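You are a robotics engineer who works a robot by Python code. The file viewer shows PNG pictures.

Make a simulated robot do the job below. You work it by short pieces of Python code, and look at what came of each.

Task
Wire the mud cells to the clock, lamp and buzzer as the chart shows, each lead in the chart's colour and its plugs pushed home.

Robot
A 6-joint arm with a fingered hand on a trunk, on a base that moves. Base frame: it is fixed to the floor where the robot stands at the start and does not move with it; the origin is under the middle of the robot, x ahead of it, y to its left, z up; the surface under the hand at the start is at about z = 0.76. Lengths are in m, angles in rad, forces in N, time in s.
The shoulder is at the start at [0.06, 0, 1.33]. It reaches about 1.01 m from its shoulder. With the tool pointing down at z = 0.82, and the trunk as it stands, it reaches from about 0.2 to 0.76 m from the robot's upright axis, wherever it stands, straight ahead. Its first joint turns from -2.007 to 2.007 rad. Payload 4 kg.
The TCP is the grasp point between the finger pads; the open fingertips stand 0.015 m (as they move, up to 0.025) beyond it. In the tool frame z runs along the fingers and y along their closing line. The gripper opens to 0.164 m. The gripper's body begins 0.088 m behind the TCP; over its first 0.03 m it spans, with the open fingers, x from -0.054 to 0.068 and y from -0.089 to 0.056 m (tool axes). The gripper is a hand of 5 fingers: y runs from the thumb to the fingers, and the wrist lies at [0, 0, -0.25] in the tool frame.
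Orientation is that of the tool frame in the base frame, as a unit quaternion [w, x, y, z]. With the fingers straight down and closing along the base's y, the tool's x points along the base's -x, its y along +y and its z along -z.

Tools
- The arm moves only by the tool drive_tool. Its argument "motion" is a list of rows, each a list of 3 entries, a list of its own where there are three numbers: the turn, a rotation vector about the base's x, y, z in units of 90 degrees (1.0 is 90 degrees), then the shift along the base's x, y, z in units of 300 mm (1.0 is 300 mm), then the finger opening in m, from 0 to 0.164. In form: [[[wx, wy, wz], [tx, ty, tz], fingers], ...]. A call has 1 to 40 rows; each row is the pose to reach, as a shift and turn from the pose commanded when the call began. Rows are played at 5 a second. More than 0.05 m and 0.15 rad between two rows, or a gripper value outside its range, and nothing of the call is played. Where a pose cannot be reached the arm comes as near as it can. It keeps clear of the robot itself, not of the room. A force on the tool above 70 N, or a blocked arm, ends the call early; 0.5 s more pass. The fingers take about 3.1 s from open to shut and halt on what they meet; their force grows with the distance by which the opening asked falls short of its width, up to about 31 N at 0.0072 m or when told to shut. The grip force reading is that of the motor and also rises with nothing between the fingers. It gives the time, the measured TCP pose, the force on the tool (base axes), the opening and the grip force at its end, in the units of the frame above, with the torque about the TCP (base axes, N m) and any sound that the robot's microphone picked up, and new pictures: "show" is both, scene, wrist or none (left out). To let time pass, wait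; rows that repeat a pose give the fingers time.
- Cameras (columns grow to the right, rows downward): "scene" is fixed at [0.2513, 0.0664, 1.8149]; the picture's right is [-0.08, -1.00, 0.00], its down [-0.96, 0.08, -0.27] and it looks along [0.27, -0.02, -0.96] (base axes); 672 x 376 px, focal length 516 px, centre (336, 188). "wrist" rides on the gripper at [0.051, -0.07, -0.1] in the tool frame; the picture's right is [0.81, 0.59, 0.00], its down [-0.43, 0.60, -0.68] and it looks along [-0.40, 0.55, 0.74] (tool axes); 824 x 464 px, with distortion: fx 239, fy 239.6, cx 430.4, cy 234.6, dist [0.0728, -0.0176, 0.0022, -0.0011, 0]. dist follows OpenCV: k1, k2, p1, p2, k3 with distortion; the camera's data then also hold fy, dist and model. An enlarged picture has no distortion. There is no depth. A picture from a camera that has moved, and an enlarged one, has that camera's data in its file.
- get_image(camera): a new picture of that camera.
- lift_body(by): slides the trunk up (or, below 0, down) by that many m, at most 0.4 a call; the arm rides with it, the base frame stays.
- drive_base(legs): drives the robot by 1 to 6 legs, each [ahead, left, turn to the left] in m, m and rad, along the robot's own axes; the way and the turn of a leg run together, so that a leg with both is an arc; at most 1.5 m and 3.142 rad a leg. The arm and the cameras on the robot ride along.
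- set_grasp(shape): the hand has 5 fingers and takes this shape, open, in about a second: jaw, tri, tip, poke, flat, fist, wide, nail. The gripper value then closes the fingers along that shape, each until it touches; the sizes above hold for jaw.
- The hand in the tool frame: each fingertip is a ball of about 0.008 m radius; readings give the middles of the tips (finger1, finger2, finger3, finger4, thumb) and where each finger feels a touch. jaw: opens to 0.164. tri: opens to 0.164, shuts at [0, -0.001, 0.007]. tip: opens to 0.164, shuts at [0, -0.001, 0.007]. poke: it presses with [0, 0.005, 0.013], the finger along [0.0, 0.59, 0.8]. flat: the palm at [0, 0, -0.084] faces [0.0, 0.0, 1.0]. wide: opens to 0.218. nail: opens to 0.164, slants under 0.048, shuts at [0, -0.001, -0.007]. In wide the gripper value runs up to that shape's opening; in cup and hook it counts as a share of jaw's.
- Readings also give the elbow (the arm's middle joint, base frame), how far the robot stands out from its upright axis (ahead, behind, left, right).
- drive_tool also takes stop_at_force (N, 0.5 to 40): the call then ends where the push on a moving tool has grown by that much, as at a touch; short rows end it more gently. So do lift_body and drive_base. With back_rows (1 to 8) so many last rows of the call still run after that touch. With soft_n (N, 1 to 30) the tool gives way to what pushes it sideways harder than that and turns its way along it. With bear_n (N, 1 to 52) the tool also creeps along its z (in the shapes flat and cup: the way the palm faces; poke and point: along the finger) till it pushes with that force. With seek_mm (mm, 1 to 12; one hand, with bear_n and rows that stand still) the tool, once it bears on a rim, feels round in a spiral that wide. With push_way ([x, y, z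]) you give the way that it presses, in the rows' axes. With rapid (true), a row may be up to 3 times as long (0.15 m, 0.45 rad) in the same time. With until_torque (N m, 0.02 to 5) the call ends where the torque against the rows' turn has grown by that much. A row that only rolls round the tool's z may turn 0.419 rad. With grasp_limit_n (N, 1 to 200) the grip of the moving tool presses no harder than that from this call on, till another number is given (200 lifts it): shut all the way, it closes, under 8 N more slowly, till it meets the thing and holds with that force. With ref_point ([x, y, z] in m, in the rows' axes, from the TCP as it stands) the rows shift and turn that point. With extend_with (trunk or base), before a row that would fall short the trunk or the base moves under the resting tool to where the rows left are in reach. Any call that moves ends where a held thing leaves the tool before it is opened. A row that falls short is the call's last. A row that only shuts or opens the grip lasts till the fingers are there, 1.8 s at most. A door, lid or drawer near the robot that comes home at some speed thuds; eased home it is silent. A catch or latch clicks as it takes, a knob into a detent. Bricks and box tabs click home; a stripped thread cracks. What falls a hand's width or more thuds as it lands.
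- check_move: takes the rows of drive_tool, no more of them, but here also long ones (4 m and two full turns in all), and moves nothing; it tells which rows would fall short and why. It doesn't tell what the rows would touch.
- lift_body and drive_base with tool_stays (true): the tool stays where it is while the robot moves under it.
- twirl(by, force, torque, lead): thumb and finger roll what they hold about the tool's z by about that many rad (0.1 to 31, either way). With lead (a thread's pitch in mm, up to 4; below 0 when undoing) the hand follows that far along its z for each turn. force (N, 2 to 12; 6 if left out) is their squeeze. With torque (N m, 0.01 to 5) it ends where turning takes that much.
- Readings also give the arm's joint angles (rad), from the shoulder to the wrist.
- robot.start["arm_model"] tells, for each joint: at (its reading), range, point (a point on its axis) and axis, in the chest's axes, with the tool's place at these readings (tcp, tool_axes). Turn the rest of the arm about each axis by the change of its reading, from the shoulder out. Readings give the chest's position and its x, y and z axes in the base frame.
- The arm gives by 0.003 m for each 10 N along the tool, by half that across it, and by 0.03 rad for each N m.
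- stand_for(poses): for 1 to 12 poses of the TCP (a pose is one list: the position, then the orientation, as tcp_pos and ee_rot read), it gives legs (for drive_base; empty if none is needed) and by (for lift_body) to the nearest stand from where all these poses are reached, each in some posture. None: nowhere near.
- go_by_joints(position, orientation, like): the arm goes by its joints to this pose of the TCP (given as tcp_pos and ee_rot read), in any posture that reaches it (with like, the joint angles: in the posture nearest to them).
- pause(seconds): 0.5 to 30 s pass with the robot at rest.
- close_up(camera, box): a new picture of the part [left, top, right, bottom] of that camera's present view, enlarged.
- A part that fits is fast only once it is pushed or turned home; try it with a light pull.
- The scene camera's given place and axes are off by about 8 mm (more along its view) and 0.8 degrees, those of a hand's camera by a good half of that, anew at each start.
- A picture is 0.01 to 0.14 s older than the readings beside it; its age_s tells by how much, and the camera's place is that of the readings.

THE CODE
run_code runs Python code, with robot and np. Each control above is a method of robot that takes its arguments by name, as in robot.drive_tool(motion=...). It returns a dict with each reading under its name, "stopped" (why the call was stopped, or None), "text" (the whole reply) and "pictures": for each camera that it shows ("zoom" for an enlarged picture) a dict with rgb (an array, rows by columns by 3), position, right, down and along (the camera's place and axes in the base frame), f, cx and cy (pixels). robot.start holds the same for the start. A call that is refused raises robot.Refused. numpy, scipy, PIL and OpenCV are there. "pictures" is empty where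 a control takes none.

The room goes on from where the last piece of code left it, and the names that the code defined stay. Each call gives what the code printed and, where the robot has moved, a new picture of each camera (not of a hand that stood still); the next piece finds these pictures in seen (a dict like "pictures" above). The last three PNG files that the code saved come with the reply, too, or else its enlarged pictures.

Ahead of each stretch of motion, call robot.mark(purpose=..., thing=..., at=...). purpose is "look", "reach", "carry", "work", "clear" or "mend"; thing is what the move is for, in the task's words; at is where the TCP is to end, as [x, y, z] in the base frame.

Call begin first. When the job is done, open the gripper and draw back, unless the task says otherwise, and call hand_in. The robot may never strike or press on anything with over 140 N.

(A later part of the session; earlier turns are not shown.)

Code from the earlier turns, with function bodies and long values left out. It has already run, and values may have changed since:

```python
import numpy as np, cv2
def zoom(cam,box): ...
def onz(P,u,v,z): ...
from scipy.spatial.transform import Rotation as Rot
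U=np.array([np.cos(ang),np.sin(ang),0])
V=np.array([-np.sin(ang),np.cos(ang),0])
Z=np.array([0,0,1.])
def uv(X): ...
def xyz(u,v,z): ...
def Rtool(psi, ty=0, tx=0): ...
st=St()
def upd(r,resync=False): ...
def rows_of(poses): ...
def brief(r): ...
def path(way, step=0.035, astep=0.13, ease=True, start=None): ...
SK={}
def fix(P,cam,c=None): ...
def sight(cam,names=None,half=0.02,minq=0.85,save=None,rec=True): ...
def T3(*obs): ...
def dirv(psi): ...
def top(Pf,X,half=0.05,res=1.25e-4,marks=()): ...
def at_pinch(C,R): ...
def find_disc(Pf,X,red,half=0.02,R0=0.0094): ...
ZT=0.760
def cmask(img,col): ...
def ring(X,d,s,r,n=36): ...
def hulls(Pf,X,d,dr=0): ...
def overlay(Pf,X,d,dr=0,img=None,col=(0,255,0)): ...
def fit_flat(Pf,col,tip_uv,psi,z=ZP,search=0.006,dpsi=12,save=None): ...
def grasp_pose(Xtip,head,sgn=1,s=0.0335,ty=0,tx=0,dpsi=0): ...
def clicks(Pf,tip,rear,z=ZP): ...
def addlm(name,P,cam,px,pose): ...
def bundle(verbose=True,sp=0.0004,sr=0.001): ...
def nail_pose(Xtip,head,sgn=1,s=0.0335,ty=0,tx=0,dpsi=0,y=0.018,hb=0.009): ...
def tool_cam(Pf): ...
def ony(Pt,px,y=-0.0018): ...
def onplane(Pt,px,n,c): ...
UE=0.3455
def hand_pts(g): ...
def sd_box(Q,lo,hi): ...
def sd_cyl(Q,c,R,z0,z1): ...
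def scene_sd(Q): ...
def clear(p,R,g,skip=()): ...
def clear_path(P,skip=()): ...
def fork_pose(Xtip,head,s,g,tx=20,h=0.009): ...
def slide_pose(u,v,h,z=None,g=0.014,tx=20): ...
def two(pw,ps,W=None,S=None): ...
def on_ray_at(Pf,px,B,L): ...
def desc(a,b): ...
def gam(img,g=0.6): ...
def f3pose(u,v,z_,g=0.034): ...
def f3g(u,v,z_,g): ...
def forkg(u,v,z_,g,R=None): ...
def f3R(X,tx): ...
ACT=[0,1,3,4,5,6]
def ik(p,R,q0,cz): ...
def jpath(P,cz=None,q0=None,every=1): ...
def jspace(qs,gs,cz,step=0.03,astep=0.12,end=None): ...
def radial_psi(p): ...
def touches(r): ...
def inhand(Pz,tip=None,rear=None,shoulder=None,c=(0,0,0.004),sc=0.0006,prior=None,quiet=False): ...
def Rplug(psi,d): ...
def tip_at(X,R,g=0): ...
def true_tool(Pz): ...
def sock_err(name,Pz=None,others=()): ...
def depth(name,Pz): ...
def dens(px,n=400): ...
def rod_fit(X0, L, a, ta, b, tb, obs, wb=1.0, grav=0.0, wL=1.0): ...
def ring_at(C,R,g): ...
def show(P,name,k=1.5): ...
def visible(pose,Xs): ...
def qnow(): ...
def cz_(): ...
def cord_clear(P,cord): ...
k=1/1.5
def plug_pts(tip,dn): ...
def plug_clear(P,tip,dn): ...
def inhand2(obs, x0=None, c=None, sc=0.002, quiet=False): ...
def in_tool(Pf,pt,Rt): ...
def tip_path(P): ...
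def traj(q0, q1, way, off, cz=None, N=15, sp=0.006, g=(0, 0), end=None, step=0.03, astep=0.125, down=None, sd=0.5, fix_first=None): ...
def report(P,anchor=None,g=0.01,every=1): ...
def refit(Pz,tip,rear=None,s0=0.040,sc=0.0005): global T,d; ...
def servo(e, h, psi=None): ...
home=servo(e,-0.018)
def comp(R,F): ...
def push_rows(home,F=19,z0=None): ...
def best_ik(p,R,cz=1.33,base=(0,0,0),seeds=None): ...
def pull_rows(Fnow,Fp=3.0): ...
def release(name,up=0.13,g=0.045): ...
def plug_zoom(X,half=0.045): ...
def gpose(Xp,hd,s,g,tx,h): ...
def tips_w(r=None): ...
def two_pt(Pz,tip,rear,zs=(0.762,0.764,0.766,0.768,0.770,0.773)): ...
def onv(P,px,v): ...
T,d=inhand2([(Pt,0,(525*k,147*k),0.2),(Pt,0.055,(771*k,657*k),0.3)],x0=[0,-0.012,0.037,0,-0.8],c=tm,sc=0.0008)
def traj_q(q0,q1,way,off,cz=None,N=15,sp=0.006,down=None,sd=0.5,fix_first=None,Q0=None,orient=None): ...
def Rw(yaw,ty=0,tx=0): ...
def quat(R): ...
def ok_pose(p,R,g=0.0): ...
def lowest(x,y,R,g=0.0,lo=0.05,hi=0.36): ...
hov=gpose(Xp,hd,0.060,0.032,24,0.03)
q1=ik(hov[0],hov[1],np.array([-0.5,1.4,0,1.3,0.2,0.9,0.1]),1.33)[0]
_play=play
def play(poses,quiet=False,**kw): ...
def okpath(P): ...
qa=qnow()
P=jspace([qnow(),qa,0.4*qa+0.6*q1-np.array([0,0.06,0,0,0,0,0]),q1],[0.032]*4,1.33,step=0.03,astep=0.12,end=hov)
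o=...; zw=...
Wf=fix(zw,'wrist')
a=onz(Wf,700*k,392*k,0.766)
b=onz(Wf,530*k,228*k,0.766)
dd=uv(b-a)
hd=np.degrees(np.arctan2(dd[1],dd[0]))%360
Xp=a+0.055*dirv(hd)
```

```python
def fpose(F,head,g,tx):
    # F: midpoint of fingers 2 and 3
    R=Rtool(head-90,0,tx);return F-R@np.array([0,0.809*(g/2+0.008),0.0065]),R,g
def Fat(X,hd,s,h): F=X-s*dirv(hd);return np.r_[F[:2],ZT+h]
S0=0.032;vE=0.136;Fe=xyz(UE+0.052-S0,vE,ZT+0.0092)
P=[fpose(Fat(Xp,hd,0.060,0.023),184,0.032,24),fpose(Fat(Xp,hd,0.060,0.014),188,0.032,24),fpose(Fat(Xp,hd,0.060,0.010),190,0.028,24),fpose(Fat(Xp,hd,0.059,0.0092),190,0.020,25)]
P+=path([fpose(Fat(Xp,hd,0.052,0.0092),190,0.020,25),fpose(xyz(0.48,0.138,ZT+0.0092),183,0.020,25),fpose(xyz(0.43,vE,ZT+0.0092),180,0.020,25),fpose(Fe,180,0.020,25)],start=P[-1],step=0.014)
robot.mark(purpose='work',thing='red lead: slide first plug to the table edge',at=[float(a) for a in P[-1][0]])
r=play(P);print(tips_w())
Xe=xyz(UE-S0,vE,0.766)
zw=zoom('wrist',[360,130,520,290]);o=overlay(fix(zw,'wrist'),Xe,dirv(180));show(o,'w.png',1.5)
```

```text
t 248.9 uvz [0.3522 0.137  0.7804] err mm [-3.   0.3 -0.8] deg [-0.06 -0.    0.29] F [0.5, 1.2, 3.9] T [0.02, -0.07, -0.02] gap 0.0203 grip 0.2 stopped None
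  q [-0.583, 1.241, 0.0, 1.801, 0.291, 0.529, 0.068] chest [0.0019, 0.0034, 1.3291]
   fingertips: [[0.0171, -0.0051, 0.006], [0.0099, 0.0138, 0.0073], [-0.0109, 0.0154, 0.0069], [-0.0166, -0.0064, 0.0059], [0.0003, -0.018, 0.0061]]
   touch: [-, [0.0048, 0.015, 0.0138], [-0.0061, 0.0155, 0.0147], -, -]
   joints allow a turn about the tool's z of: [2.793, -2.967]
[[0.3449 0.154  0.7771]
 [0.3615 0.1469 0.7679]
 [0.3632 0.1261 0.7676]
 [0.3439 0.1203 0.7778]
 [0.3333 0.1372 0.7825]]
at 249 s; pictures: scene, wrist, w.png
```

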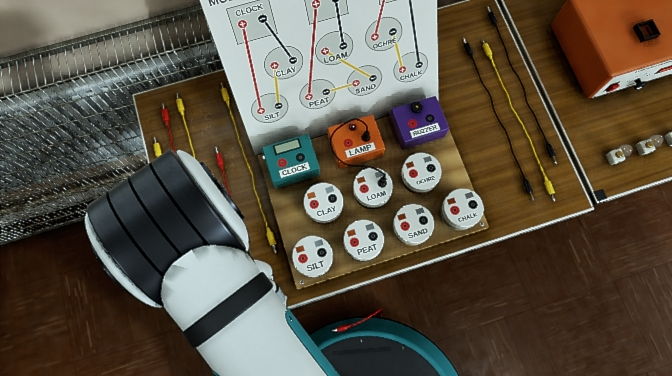

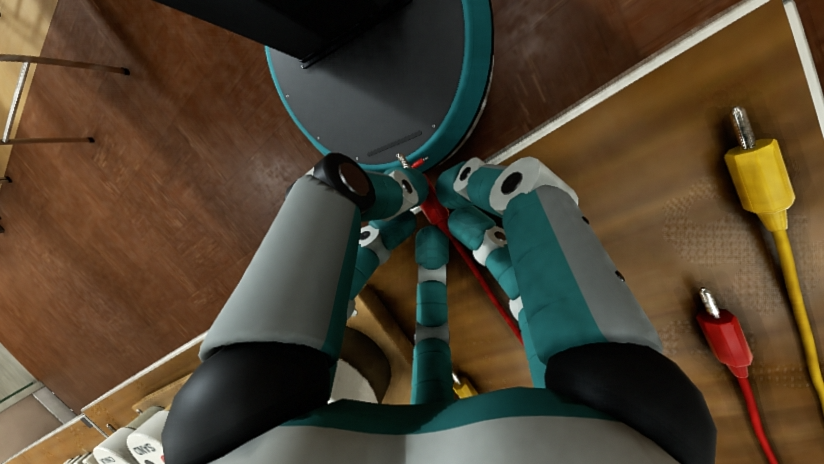

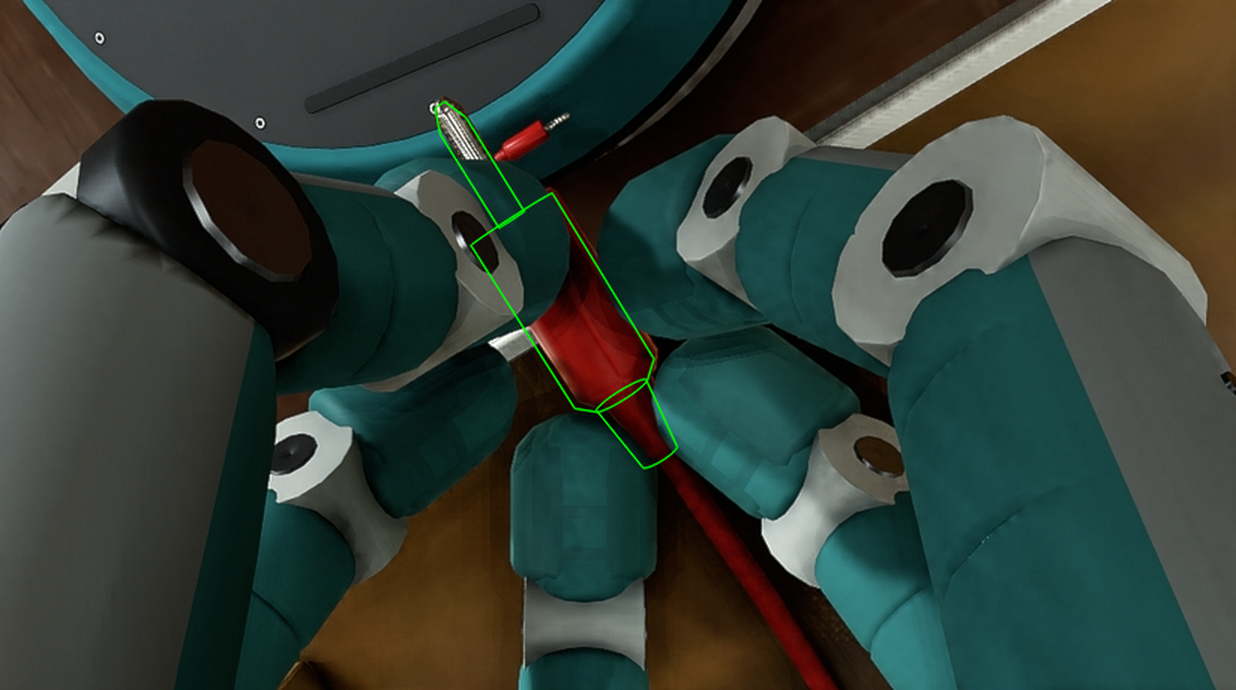

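```python
st.p=st.p+np.array([-0.0013,0,-0.0013])
Wf=fix(zw,'wrist')
print('edge',[uv(onz(Wf,x*k,y*k,0.76)).round(4) for x,y in ((492,343),(800,131),(1010,0))],'inner',[uv(onz(Wf,x*k,y*k,0.76)).round(4) for x,y in ((503,358),(850,145),(1105,0))])
print('tip',uv(onz(Wf,447*k,99*k,0.766)),'shoulder',uv(onz(Wf,618*k,388*k,0.766)));pt,Rt=true_tool(zw);print('tool',uv(pt),'cmd',uv(st.p))
```

```text
edge [array([0.3434, 0.1211, 0.76  ]), array([0.3408, 0.1727, 0.76  ]), array([0.3406, 0.1998, 0.76  ])] inner [array([0.3461, 0.1213, 0.76  ]), array([0.3455, 0.177 , 0.76  ]), array([0.3462, 0.2082, 0.76  ])]
tip [0.3133 0.1372 0.766 ] shoulder [0.3572 0.1361 0.766 ]
tool [0.3536 0.1366 0.7803] cmd [0.3538 0.1363 0.7799]
at 249 s; pictures: none, as the robot has not moved
```

```python
def tpose(E,head,xt,zt,g,h=0.009):
    # E: point on the table edge under the plug's axis; thumb centre at xt beyond the edge, zt over the top
    r_=g/2+0.008;tx=np.degrees(np.arcsin((zt-h)/(1.809*r_)));R=Rtool(head-90,0,tx)
    return E+xt*dirv(head)+zt*Z-R@np.array([0,-r_,0.0065]),R,g
def arc(th,l=0.011,n=0.020): t=np.radians(th);return l*np.cos(t)+n*np.sin(t),-l*np.sin(t)+n*np.cos(t)
E=xyz(UE,0.1365,ZT)
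P=[tpose(E,180,0.011,0.0235,0.029,0.0105),tpose(E,180,0.011,0.022,0.029,0.0095)]+[tpose(E,180,*arc(th),0.029,0.0092) for th in (4,13,22,30,37)]
robot.mark(purpose='reach',thing='red lead: tip the first plug up into the fingers',at=[float(a) for a in P[-1][0]])
r=play(P);print(tips_w())
zw=zoom('wrist',[360,150,520,300]);show(zw,'w.png',1.5)
```

```text
t 250.9 uvz [0.3504 0.1374 0.7778] err mm [2.9 1.6 2. ] deg [-1.5   5.57  0.05] F [0.6, -0.2, 0.9] T [0.03, 0.04, 0.03] gap 0.0296 grip 0.1 stopped None
  q [-0.667, 1.162, 0.0, 2.051, 1.059, 0.047, -0.621] chest [0.0016, 0.0034, 1.3291]
   fingertips: [[0.021, -0.0074, 0.0057], [0.0138, 0.0181, 0.0052], [-0.0128, 0.019, 0.0066], [-0.0211, -0.0063, 0.0055], [0.0001, -0.0225, 0.0079]]
   touch: [-, -, -, -, [-0.0006, -0.0185, 0.0125]]
   out of reach, approached as far as the arm can: row 7 (row 7: the arm can't take that pose from this posture; short by 0.004 m and 0.087 rad)
   joints allow a turn about the tool's z of: [4.189, -2.618]
   (resynced)
[[0.3424 0.1583 0.7728]
 [0.3678 0.1512 0.7707]
 [0.3686 0.1246 0.7693]
 [0.3436 0.1162 0.7731]
 [0.3272 0.1374 0.7723]]
at 251 s; pictures: scene, wrist, w.png
```

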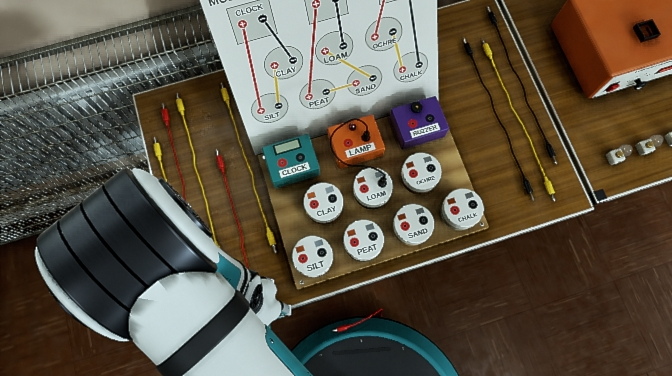

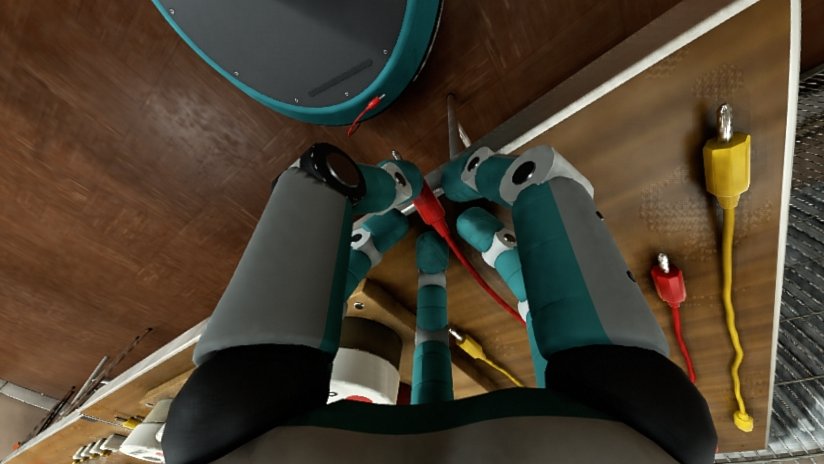

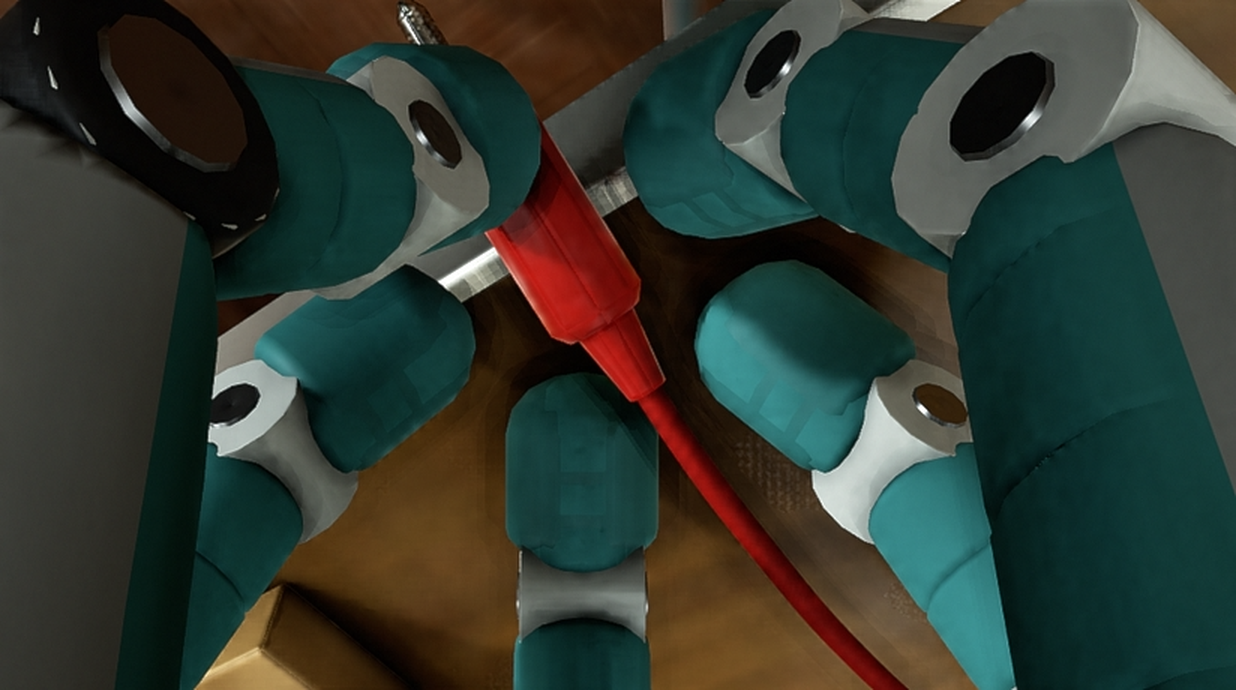

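```python
zw=zoom('wrist',[360,135,520,285]);show(zw,'w.png',1.5);Wf=fix(zw,'wrist');pt,Rt=true_tool(zw)
zw_old=None
print('tool',uv(pt),'tilt',np.degrees(np.arcsin(-(Rt[:,1])[2])),'side tilt',np.degrees(np.arcsin(-(Rt[:,0])[2])))
```

```text
tool [0.3496 0.1365 0.7791] tilt 5.993877369793245 side tilt 0.3493966112416571
at 251 s; pictures: w.png
```

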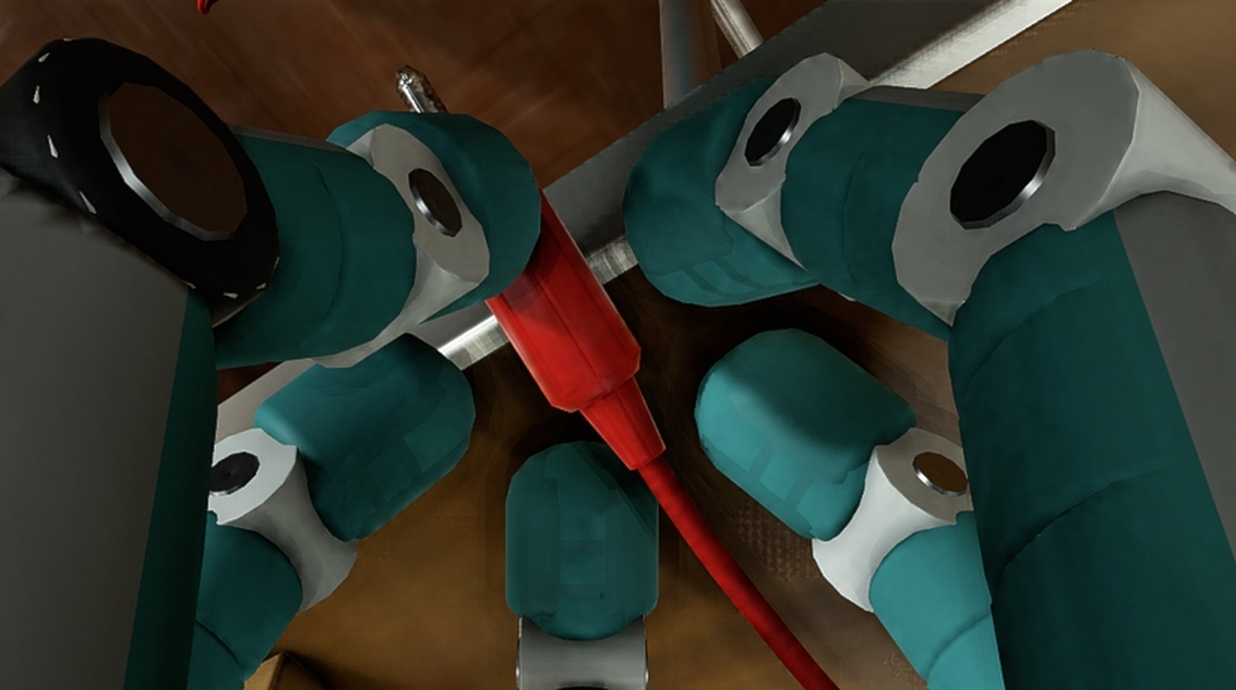

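```python
for v in (0.1355,0.1365,0.1375):
    a=onv(Wf,(403*k,68*k),v);b=onv(Wf,(650*k,458*k),v);dd=(a-b)/np.linalg.norm(a-b);n=np.cross(dd,V);n*=np.sign(n[2])
    print(v,desc(a,b),'s0 %.4f'%((a-E)@dd),'corner below axis %.4f'%((a-E)@n))
print('edge',[uv(onz(Wf,x*k,y*k,0.76)).round(4) for x,y in ((442,349),(622,240),(1000,0))],'inner',[uv(onz(Wf,x*k,y*k,0.76)).round(4) for x,y in ((462,368),(636,265),(1070,0))])
```

```text
0.1355 tip [0.3124 0.1355 0.7539] rear [0.366  0.1355 0.7714] len 0.0564 droop 18.1 head 180.0 s0 0.0334 corner below axis 0.0044
0.1365 tip [0.312  0.1365 0.7565] rear [0.3646 0.1365 0.7737] len 0.0553 droop 18.1 head -180.0 s0 0.0329 corner below axis 0.0071
0.1375 tip [0.3116 0.1375 0.7592] rear [0.3631 0.1375 0.776 ] len 0.0541 droop 18.1 head 180.0 s0 0.0324 corner below axis 0.0098
edge [array([0.3428, 0.1174, 0.76  ]), array([0.343 , 0.1464, 0.76  ]), array([0.3423, 0.1952, 0.76  ])] inner [array([0.3467, 0.1177, 0.76  ]), array([0.3469, 0.1459, 0.76  ]), array([0.3464, 0.2011, 0.76  ])]
at 251 s; pictures: none, as the robot has not moved
```

```python
p0,R0=st.p.copy(),st.R.copy();y=R0[:,1]
def cl(g,dz,dx=0): return (p0-y*(0.029-g)/2+dz*Z-dx*U,R0,g)
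P=[cl(0.029,-0.002,0.001),cl(0.025,-0.0025,0.001),cl(0.021,-0.0025,0.001),cl(0.017,-0.0015,0.001)];P.append((P[-1][0]+0.003*Z,R0,0.0))
robot.mark(purpose='reach',thing='red lead, first plug',at=[float(a) for a in P[-1][0]])
if okpath(P):
    r=play(P,grasp_limit_n=15);print(tips_w())
    zw=zoom('wrist',[380,150,490,260]);show(zw,'w.png',1.5)
```

```text
t 252.9 uvz [0.3423 0.1362 0.7795] err mm [-0.8 -1.3 -0.4] deg [0.   0.   0.09] F [0.2, 0.1, 0.5] T [-0.04, 0.01, 0.0] gap 0.0223 grip 10.9 stopped None
  q [-0.674, 1.157, 0.0, 2.072, 1.414, 0.044, -0.97] chest [0.0017, 0.0034, 1.3291]
   fingertips: [[0.0117, -0.0033, 0.0021], [0.0065, 0.0094, 0.002], [-0.0077, 0.0088, 0.0019], [-0.0102, -0.0031, 0.0028], [0.0006, -0.0118, 0.0031]]
   touch: [[0.0057, -0.0041, 0.0025], [0.0027, 0.0048, 0.0026], [-0.003, 0.0052, 0.0023], [-0.0046, -0.0038, 0.0032], -]
   joints allow a turn about the tool's z of: [4.538, -2.269]
[[0.3388 0.1479 0.7777]
 [0.3515 0.1428 0.7765]
 [0.3509 0.1286 0.7767]
 [0.339  0.126  0.7771]
 [0.3303 0.1368 0.7776]]
at 253 s; pictures: scene, wrist, w.png
```

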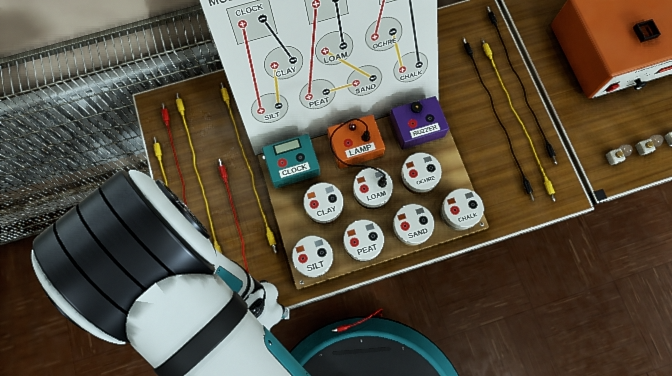

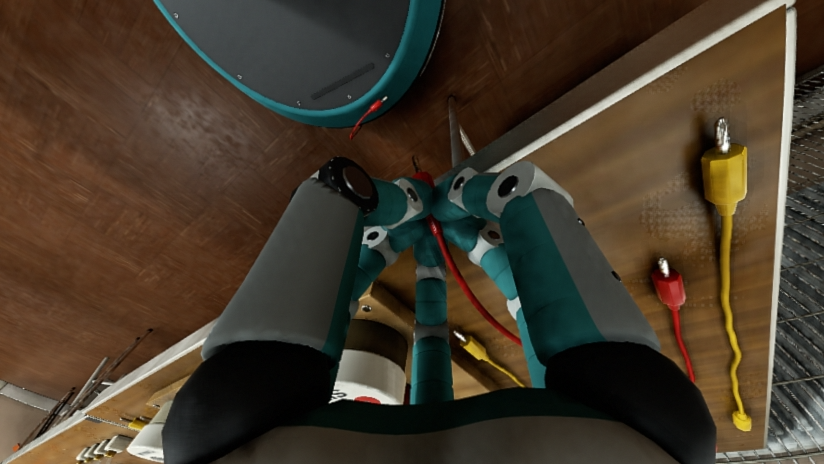

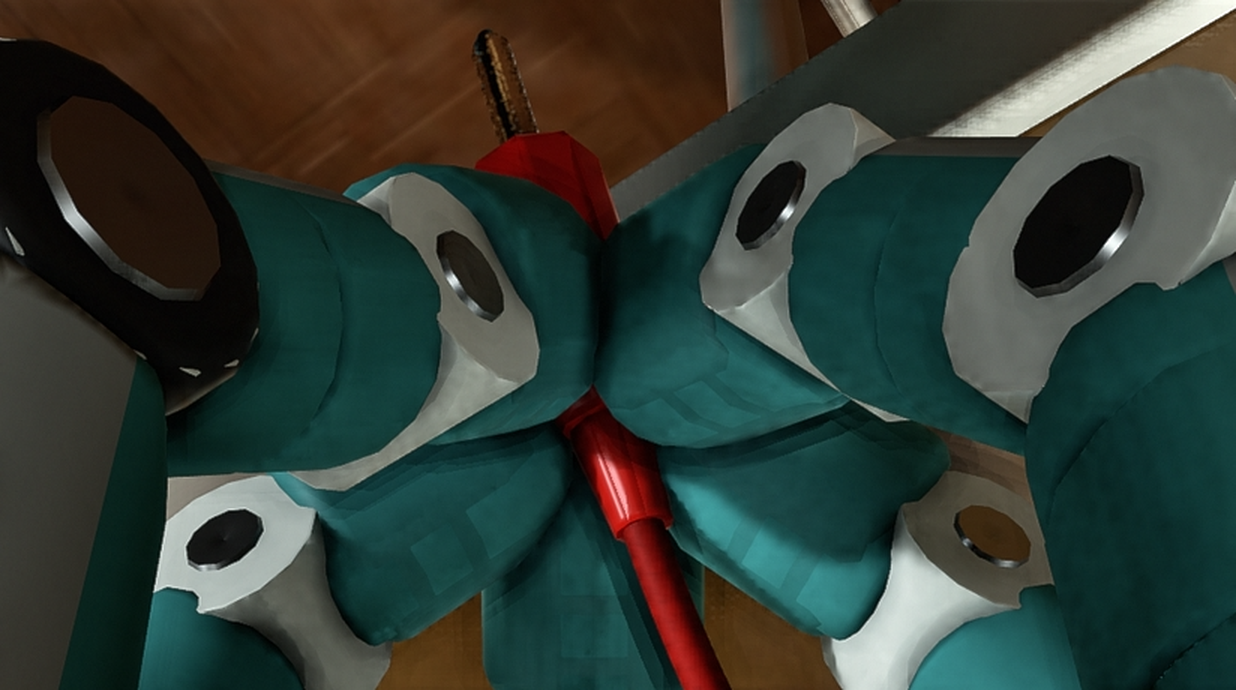

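```python
def fit_hand(Pz,tip,rear,c=None,sc=0.0008):
    global T,d
    Pt=tool_cam(Pz);c=np.mean(touches(st.last),0) if c is None else c
    T,d=inhand2([(Pt,0,tip,0.2),(Pt,0.055,rear,0.3)],x0=[0,-0.012,0.04,0,-0.4],c=c,sc=sc)
    print(' s of fingers',[round(float((T-np.array(f))@d),4) for f in st.last['fingertips']],'world dir',uv(st.mR@d).round(2))
fit_hand(zw,(487*k,31*k),(646*k,527*k))
r=robot.pause(seconds=1.5);upd(r);brief(r)
zw=zoom('wrist',[380,145,490,255]);show(zw,'w.png',1.5)
```

```text
T [ 0.0023 -0.021   0.0428] d [ 0.022 -0.482  0.876] tilt 28.8 sd [0.0003 0.0003 0.0006 0.0088 0.0155] cost 1.4
 s of fingers [0.044, 0.0503, 0.0504, 0.044, 0.0393] world dir [-0.57  0.02 -0.82]
t 255.2 uvz [0.3422 0.1363 0.7794] err mm [-0.9 -1.3 -0.5] deg [0.   0.   0.09] F [0.1, -0.6, 0.2] T [-0.01, 0.02, 0.02] gap 0.0188 grip 14.7 stopped None
  q [-0.674, 1.157, 0.0, 2.072, 1.412, 0.044, -0.969] chest [0.0017, 0.0034, 1.3291]
   mean force: [-0.02, -0.15, -0.23]
   fingertips: [[0.0095, -0.0033, 0.0017], [0.0071, 0.0078, 0.0024], [-0.0061, 0.0072, 0.0028], [-0.0086, -0.0028, 0.0023], [-0.0009, -0.011, 0.0038]]
   touch: [[0.0052, -0.0038, 0.0057], [0.0034, 0.0046, 0.003], [-0.0039, 0.0038, 0.0052], [-0.0065, -0.0029, 0.0048], [-0.0018, -0.0077, 0.0044]]
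at 255 s; pictures: scene, wrist, w.png
```

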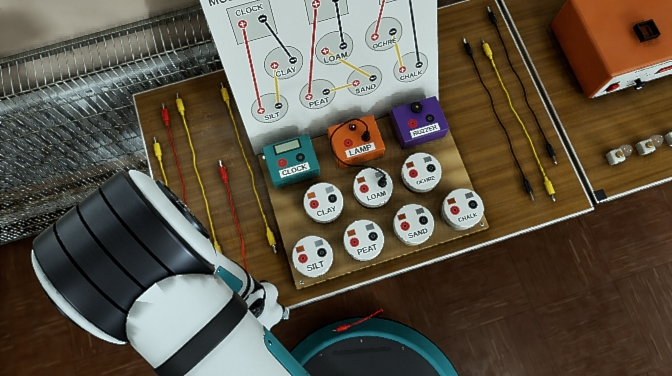

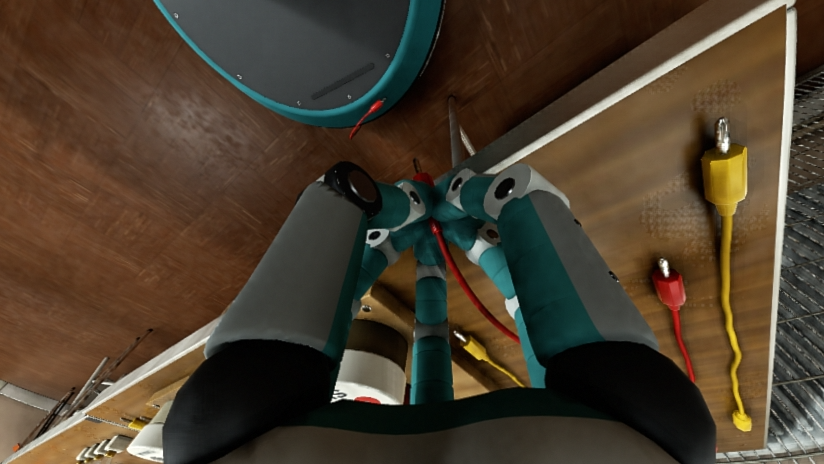

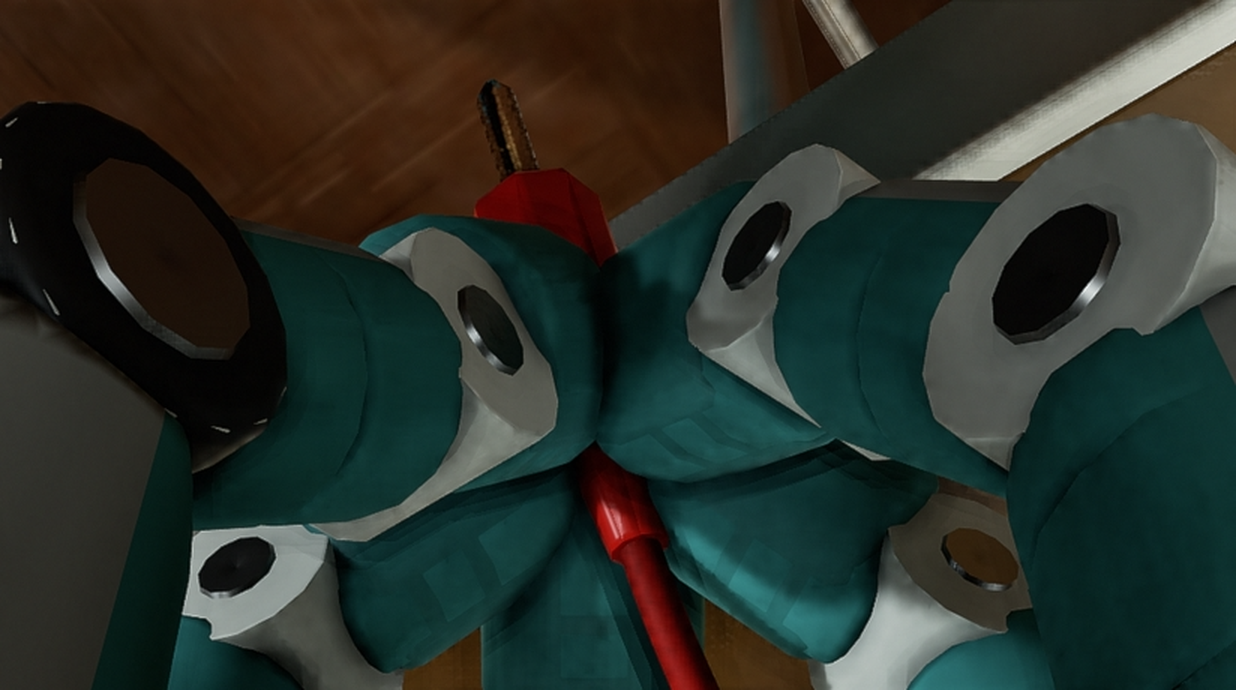

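```python
fit_hand(zw,(493*k,82*k),(639*k,548*k))
def ins_options(name,psis,cz=1.33):
    for ps in psis:
        x=tip_at(SK[name]-0.018*Z,Rplug(ps,d),0.006);o=[]
        for sd_ in ([0,1.2,0,1.8,0,0.6,0],[0,1.2,0,1.8,1.2,-0.6,-0.5],[0,1.2,0,1.8,-1.2,0.6,2.2],[0,1.2,0,1.8,1.0,0.6,-2.2],[0,1.2,0,1.8,-1.2,-0.6,0.5]):
            b=best_ik(x[0],x[1],cz=cz,seeds=[sd_])
            if b[0]<0.002 and b[1]<0 and b[2] not in o: o.append(b[2])
        print(ps,clear(*x,skip=(name[:-1],)),o)
ins_options('PEAT+',(-60,-30,0,30,60))
```

```text
T [ 0.0009 -0.0184  0.0448] d [-0.006 -0.41   0.912] tilt 24.2 sd [0.0003 0.0003 0.0007 0.0081 0.0132] cost 3.5
 s of fingers [0.0456, 0.0495, 0.0488, 0.0451, 0.0404] world dir [-0.5  -0.01 -0.86]
-60 (0.0304, 'SILT', 'f4.0') [[-0.21, 1.07, 0.0, 1.86, -0.38, 0.62, 2.96], [-0.21, 1.07, 0.0, 1.86, 2.76, -0.62, -0.18]]
-30 (0.0283, 'SILT', 'f5.1') [[-0.3, 1.04, 0.0, 1.97, -0.79, 0.5, 2.93], [-0.3, 1.04, 0.0, 1.97, 2.36, -0.5, -0.21]]
0 (0.0253, 'SILT', 'f5.1') [[-0.35, 1.01, 0.0, 2.12, 1.7, -0.42, -0.01]]
30 (0.0281, 'SILT', 'f5.1') [[-0.32, 1.01, 0.0, 2.25, 0.92, -0.48, 0.24]]
60 (0.032, 'SILT', 'f1.0') [[-0.19, 1.01, 0.0, 2.34, 0.32, -0.62, 0.18]]
at 255 s; pictures: none, as the robot has not moved
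```

```python
PSI=25;hov=tip_at(SK['PEAT+']+0.026*Z,Rplug(PSI,d),0.0)
qc=ik(hov[0],hov[1],np.array([-0.32,1.0,0,2.25,1.0,-0.48,0.2]),1.33)[0]
N=22;Q0=np.linspace(qnow(),qc,N);Q0[1:-1,5]=np.minimum(Q0[1:-1,5],-0.25)
Q=traj_q(qnow(),qc,[xyz(0.315,0.135,0.84),xyz(0.30,0.125,0.97),xyz(0.275,0.06,1.05),xyz(0.26,-0.03,1.03),xyz(0.27,-0.075,0.94),xyz(0.32,-0.08,0.872),xyz(0.38,-0.077,0.855)],T,N=N,Q0=Q0,down=d,sd=0.35)
print(Q[:,ACT].round(2))
P=jspace(Q,[0]*len(Q),1.33,step=0.028,astep=0.12,end=hov);report(P,every=3);print(okpath(P));print([uv(x[0]).round(3) for x in P[10:18]])
```

```text
[[-0.67  1.16  2.07  1.41  0.04 -0.97]
 [-0.77  1.05  2.16  1.62 -0.06 -0.88]
 [-0.86  0.95  2.24  1.82 -0.17 -0.79]
 [-0.94  0.85  2.29  2.01 -0.27 -0.7 ]
 [-1.    0.75  2.33  2.19 -0.37 -0.62]
 [-1.04  0.65  2.36  2.35 -0.48 -0.55]
 [-1.06  0.56  2.38  2.48 -0.59 -0.48]
 [-1.06  0.47  2.39  2.59 -0.7  -0.42]
 [-1.04  0.38  2.4   2.68 -0.82 -0.37]
 [-1.    0.32  2.42  2.73 -0.92 -0.32]
 [-0.93  0.3   2.43  2.74 -0.98 -0.27]
 [-0.85  0.33  2.44  2.73 -1.01 -0.23]
 [-0.76  0.39  2.45  2.69 -1.01 -0.19]
 [-0.69  0.46  2.45  2.62 -0.97 -0.15]
 [-0.64  0.55  2.45  2.54 -0.88 -0.12]
 [-0.59  0.64  2.44  2.42 -0.78 -0.08]
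 [-0.55  0.72  2.43  2.27 -0.67 -0.05]
 [-0.51  0.78  2.41  2.08 -0.58 -0.02]
 [-0.47  0.83  2.39  1.87 -0.52  0.01]
 [-0.42  0.84  2.36  1.64 -0.48  0.04]
 [-0.38  0.85  2.34  1.4  -0.45  0.06]
 [-0.33  0.86  2.31  1.15 -0.43  0.09]]
min clear (0.0115, 'table', 'f2.0') 32 rows
max dq 0.69 max e 0.0002 min margin 0.12
0 [0.32  0.138 0.745] (0.0115, 'table', 'f2.0')  dir [-0.49 -0.01 -0.87] win [ 1.  -0.  -0.1]
3 [0.319 0.138 0.797] (0.0655, 'table', 'f1.0')  dir [-0.37 -0.01 -0.93] win [ 0.9 -0.3  0.1]
6 [0.316 0.138 0.853] (0.1204, 'SILT', 'f3.0')  dir [-0.25 -0.02 -0.97] win [ 0.8 -0.6  0.2]
9 [0.31  0.135 0.912] (0.1657, 'SILT', 'f2.0')  dir [-0.13 -0.03 -0.99] win [ 0.5 -0.8  0.4]
12 [0.301 0.126 0.975] (0.2191, 'SILT', 'f1.0')  dir [-0.04 -0.06 -1.  ] win [ 0.2 -0.9  0.5]
15 [0.283 0.084 1.037] (0.267, 'SILT', 'f1.0')  dir [-0.04 -0.14 -0.99] win [-0.1 -0.8  0.5]
18 [0.265 0.004 1.042] (0.2645, 'SILT', 'f5.0')  dir [-0.12 -0.26 -0.96] win [-0.3 -0.7  0.7]
21 [ 0.262 -0.058  0.99 ] (0.2144, 'SILT', 'f5.2')  dir [-0.15 -0.3  -0.94] win [-0.3 -0.6  0.7]
24 [ 0.284 -0.077  0.913] (0.1435, 'PEAT', 'f1.0')  dir [-0.11 -0.21 -0.97] win [-0.2 -0.8  0.6]
27 [ 0.342 -0.079  0.864] (0.0769, 'PEAT', 'f1.0')  dir [-0.06 -0.08 -0.99] win [ 0.1 -0.9  0.5]
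30 [ 0.411 -0.076  0.85 ] (0.0551, 'PEAT', 'f5.0')  dir [-0.01 -0.01 -1.  ] win [ 0.3 -0.8  0.4]
31 [ 0.422 -0.075  0.848] (0.0537, 'PEAT', 'f5.0')  dir [-0.  0. -1.] win [ 0.4 -0.8  0.4]
True
[array([0.31 , 0.136, 0.981]), array([0.306, 0.134, 1.001]), array([0.301, 0.13 , 1.023]), array([0.296, 0.123, 1.046]), array([0.29 , 0.11 , 1.068]), array([0.284, 0.093, 1.085]), array([0.279, 0.071, 1.094]), array([0.274, 0.045, 1.095])]
at 255 s; pictures: scene, wrist
```

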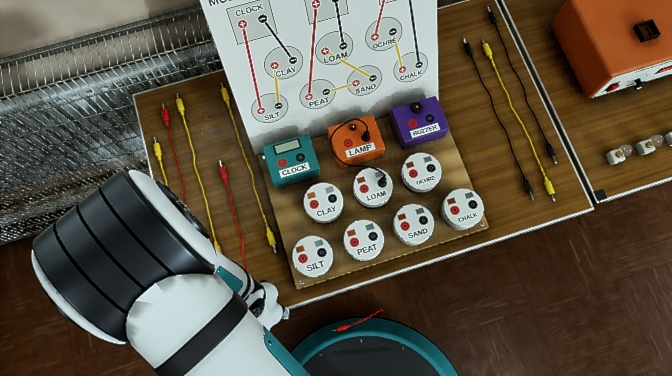

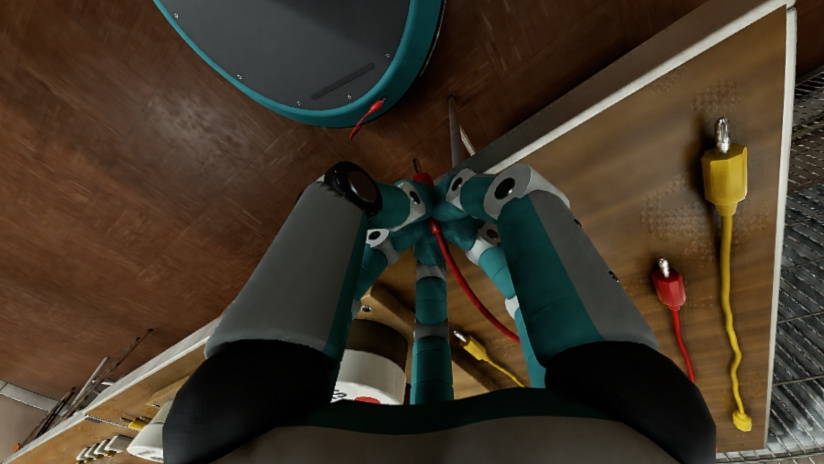

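```python
robot.mark(purpose='carry',thing='red lead, first plug to PEAT+',at=[float(a) for a in hov[0]])
r=play(P)
zw=zoom('wrist',[380,145,490,255]);show(zw,'w.png',1.5)
```

```text
t 262.5 uvz [ 0.4178 -0.0757  0.8971] err mm [-1.7 -2.   0.7] deg [-0.21 -0.06  0.01] F [-1.0, -0.6, -0.3] T [0.0, -0.02, -0.02] gap 0.0165 grip 15.1 stopped None
  q [-0.323, 0.86, 0.0, 2.323, 1.127, -0.445, 0.112] chest [0.001, 0.0009, 1.3289]
   fingertips: [[0.0085, -0.0034, 0.0026], [0.0075, 0.0073, 0.0033], [-0.0054, 0.0071, 0.0034], [-0.0083, -0.0031, 0.0019], [-0.0008, -0.0088, 0.0021]]
   touch: [[0.0058, -0.0035, 0.0085], [0.0046, 0.0062, 0.0102], [-0.0035, 0.0049, 0.009], [-0.005, -0.0028, 0.0067], [0.0002, -0.0046, 0.0038]]
   joints allow a turn about the tool's z of: [2.793, -3.142]
at 263 s; pictures: scene, wrist, w.png
```

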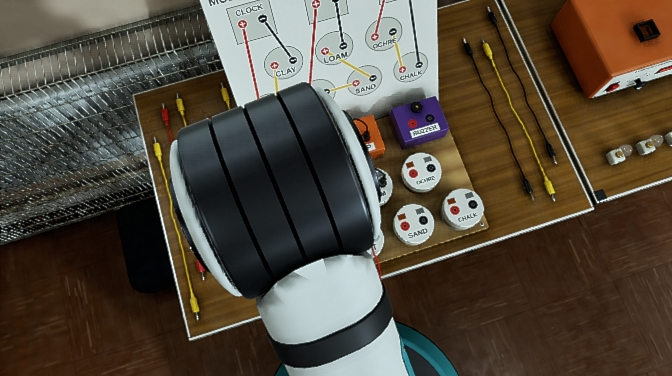

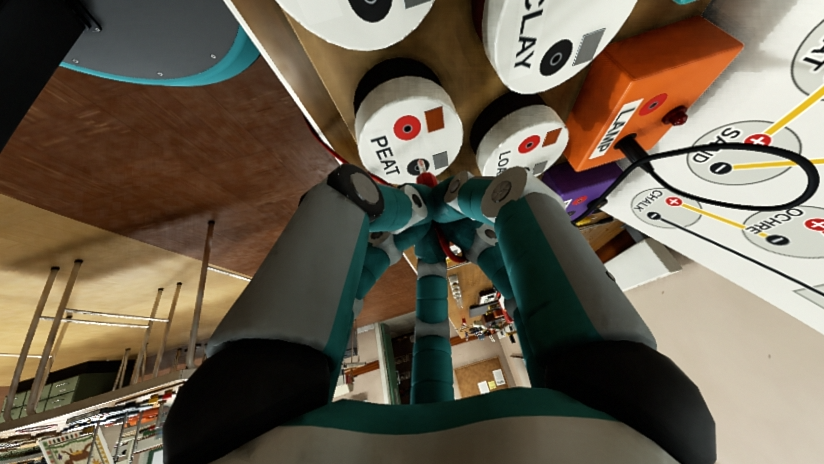

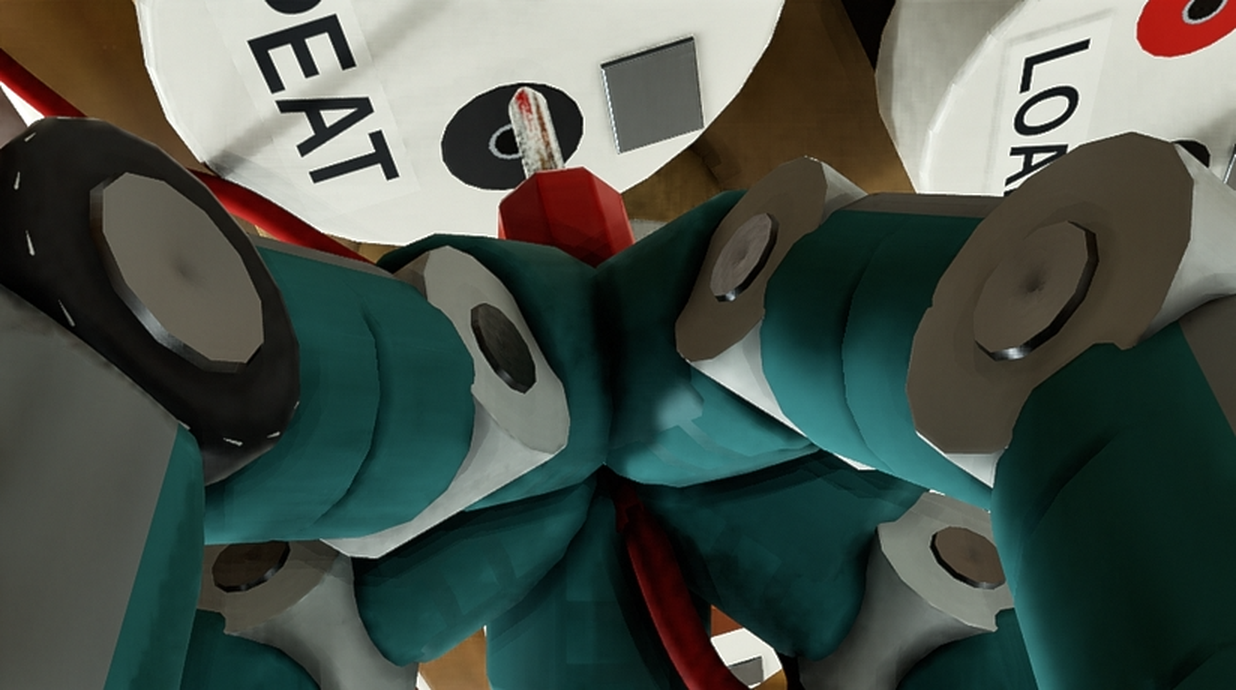

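```python
Pt=tool_cam(zw)
T,d=inhand2([(Pt,0,(526*k,88*k),0.2),(Pt,0.055,(628*k,518*k),0.6)],x0=[0,-0.012,0.05,0,-0.3],c=(0.0004,0.0,0.0065),sc=0.0006)
print(' s of fingers',[round(float((T-np.array(f))@d),4) for f in st.last['fingertips']])
e=sock_err('PEAT+',others=[])
x=servo(e,0.005,PSI);print(np.degrees(Rot.from_matrix(x[1]@st.R.T).magnitude()))
P=path([x],step=0.012,astep=0.06)
if okpath(P):
    r=play(P)
    zw=zoom('wrist',[380,145,490,255]);show(zw,'w.png',1.5);e=sock_err('PEAT+',others=['PEAT-'])
```

```text
T [ 0.0016 -0.0141  0.05  ] d [ 0.016 -0.312  0.95 ] tilt 18.2 sd [0.0003 0.0004 0.0009 0.0109 0.0146] cost 0.6
 s of fingers [0.0483, 0.051, 0.051, 0.0493, 0.0472]
PEAT+ d(uv) mm [-1.8  1.5] R 9.38 q 1.0 | 
tip - socket mm [ 3.64 -6.73 21.94] seen dir [ 0.0849 -0.0734 -0.9937]
6.152508719558843
t 265.4 uvz [ 0.4203 -0.0736  0.8811] err mm [-0.3 -2.5  1.1] deg [-0.05 -0.25  0.27] F [-0.8, -0.3, 0.2] T [-0.01, 0.0, 0.0] gap 0.0165 grip 14.7 stopped None
  q [-0.264, 0.883, 0.0, 2.274, 1.164, -0.326, 0.009] chest [0.001, 0.001, 1.3289]
   fingertips: [[0.0085, -0.0034, 0.0026], [0.0075, 0.0073, 0.0033], [-0.0054, 0.0071, 0.0034], [-0.0083, -0.0031, 0.0019], [-0.0008, -0.0088, 0.0021]]
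   touch: [[0.0066, -0.0027, 0.0083], [0.0047, 0.0059, 0.01], [-0.0036, 0.0045, 0.0087], [-0.0054, -0.0014, 0.0068], [0.0005, -0.0047, 0.0043]]
   joints allow a turn about the tool's z of: [2.967, -2.967]
PEAT+ d(uv) mm [0.5 0.6] R 9.39 q 0.96 | 
tip - socket mm [0.19 0.62 5.19] seen dir [ 0.0021 -0.0006 -1.    ]
at 266 s; pictures: scene, wrist, w.png
```

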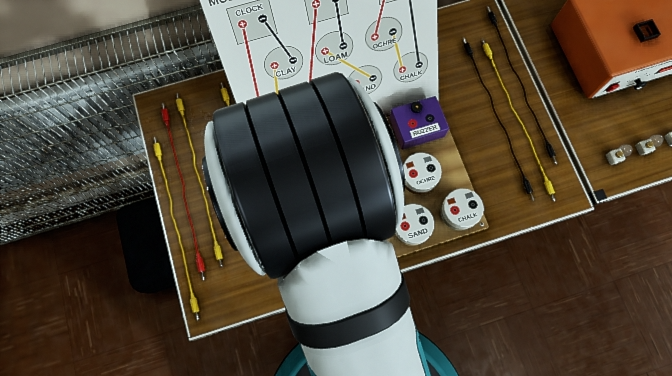

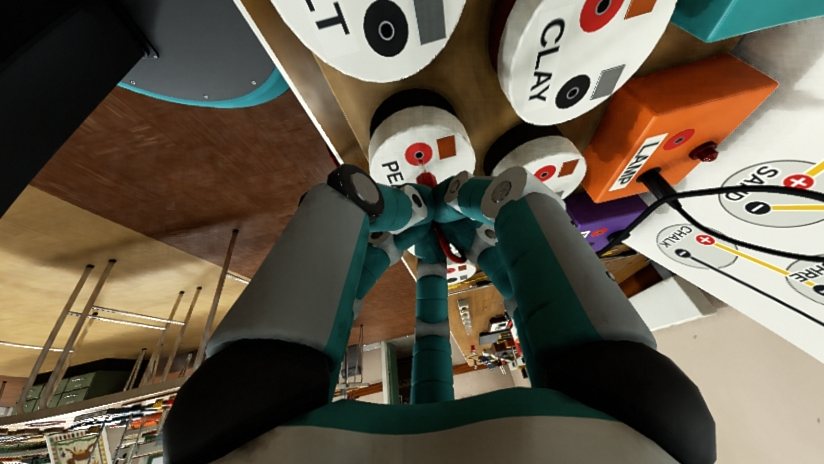

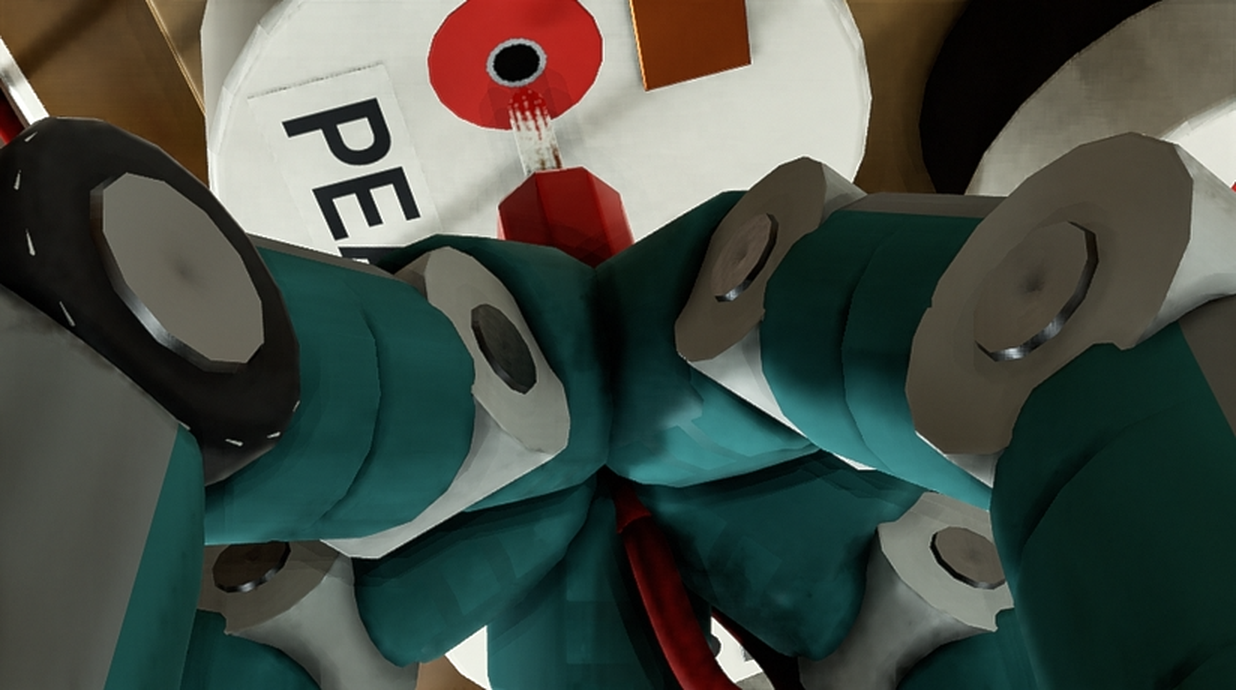

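```python
def enter(name,e):
    global home
    x=servo(e,0.003);home=servo(e,-0.018)
    robot.mark(purpose='work',thing='plug into '+name,at=[float(a) for a in home[0]])
    P=[x]+[(x[0]-Z*0.0025*i,x[1],0.0) for i in range(1,7)]
    r=play(P,stop_at_force=4);left=(st.p-home[0])[2];print('left to home mm %.1f'%(left*1e3));return r,left
r,left=enter('PEAT+',e)
zw=zoom('wrist',[380,145,490,255]);show(zw,'a.png',1.5);depth('PEAT+',zw)
if left<0.012 and abs(r['force'][0])+abs(r['force'][1])<4:
    r=play(push_rows(home,20),stop_at_force=24)
    zw=zoom('wrist',[380,145,490,255]);show(zw,'w.png',1.5);depth('PEAT+',zw)
```

```text
t 268.0 uvz [ 0.419  -0.0731  0.8628] err mm [-1.5 -1.7 -0. ] deg [-0.05 -0.25  0.27] F [0.2, 0.0, 0.6] T [0.02, -0.02, -0.02] gap 0.0165 grip 15.2 stopped stopped in row 7: the force on the tool changed by as much as was asked; the commanded pose now lies on the row's line, as far along as the tool got
  q [-0.262, 0.937, 0.0, 2.246, 1.093, -0.337, 0.082] chest [0.0012, 0.0008, 1.3289]
   fingertips: [[0.0085, -0.0034, 0.0026], [0.0075, 0.0073, 0.0033], [-0.0054, 0.0071, 0.0034], [-0.0083, -0.0031, 0.0019], [-0.0002, -0.0086, 0.0016]]
   touch: [[0.0057, -0.0033, 0.0078], [0.0052, 0.0061, 0.0101], [-0.0023, 0.0052, 0.0086], [-0.0047, -0.0019, 0.007], [0.0, -0.0045, 0.0036]]
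   joints allow a turn about the tool's z of: [2.967, -2.967]
   stopped in row 7: the force on the tool changed by as much as was asked; the commanded pose now lies on the row's line, as far along as the tool got
left to home mm 6.0
tip - socket (model) mm [  0.1   0.5 -10.7]
t 269.4 uvz [ 0.4204 -0.0737  0.8573] err mm [-0.6 -1.2  6.2] deg [-0.36 -0.39  0.04] F [-2.8, 0.2, 13.7] T [-0.1, -0.02, -0.02] gap 0.0166 grip 15.0 stopped None
  q [-0.265, 0.962, 0.0, 2.229, 1.082, -0.346, 0.099] chest [0.001, 0.0028, 1.3294]
   fingertips: [[0.0085, -0.0034, 0.0026], [0.0075, 0.0073, 0.0033], [-0.0054, 0.0071, 0.0034], [-0.0083, -0.0031, 0.0019], [-0.0002, -0.0086, 0.0016]]
   touch: [[0.0063, -0.0034, 0.0089], [0.0052, 0.0057, 0.0102], [-0.004, 0.0047, 0.0084], [-0.0051, -0.0011, 0.0066], [-0.0002, -0.0049, 0.0046]]
   joints allow a turn about the tool's z of: [2.793, -3.142]
   heard: snap
tip - socket (model) mm [  0.3   1.1 -18.5]
at 270 s; pictures: scene, wrist, a.png, w.png
```

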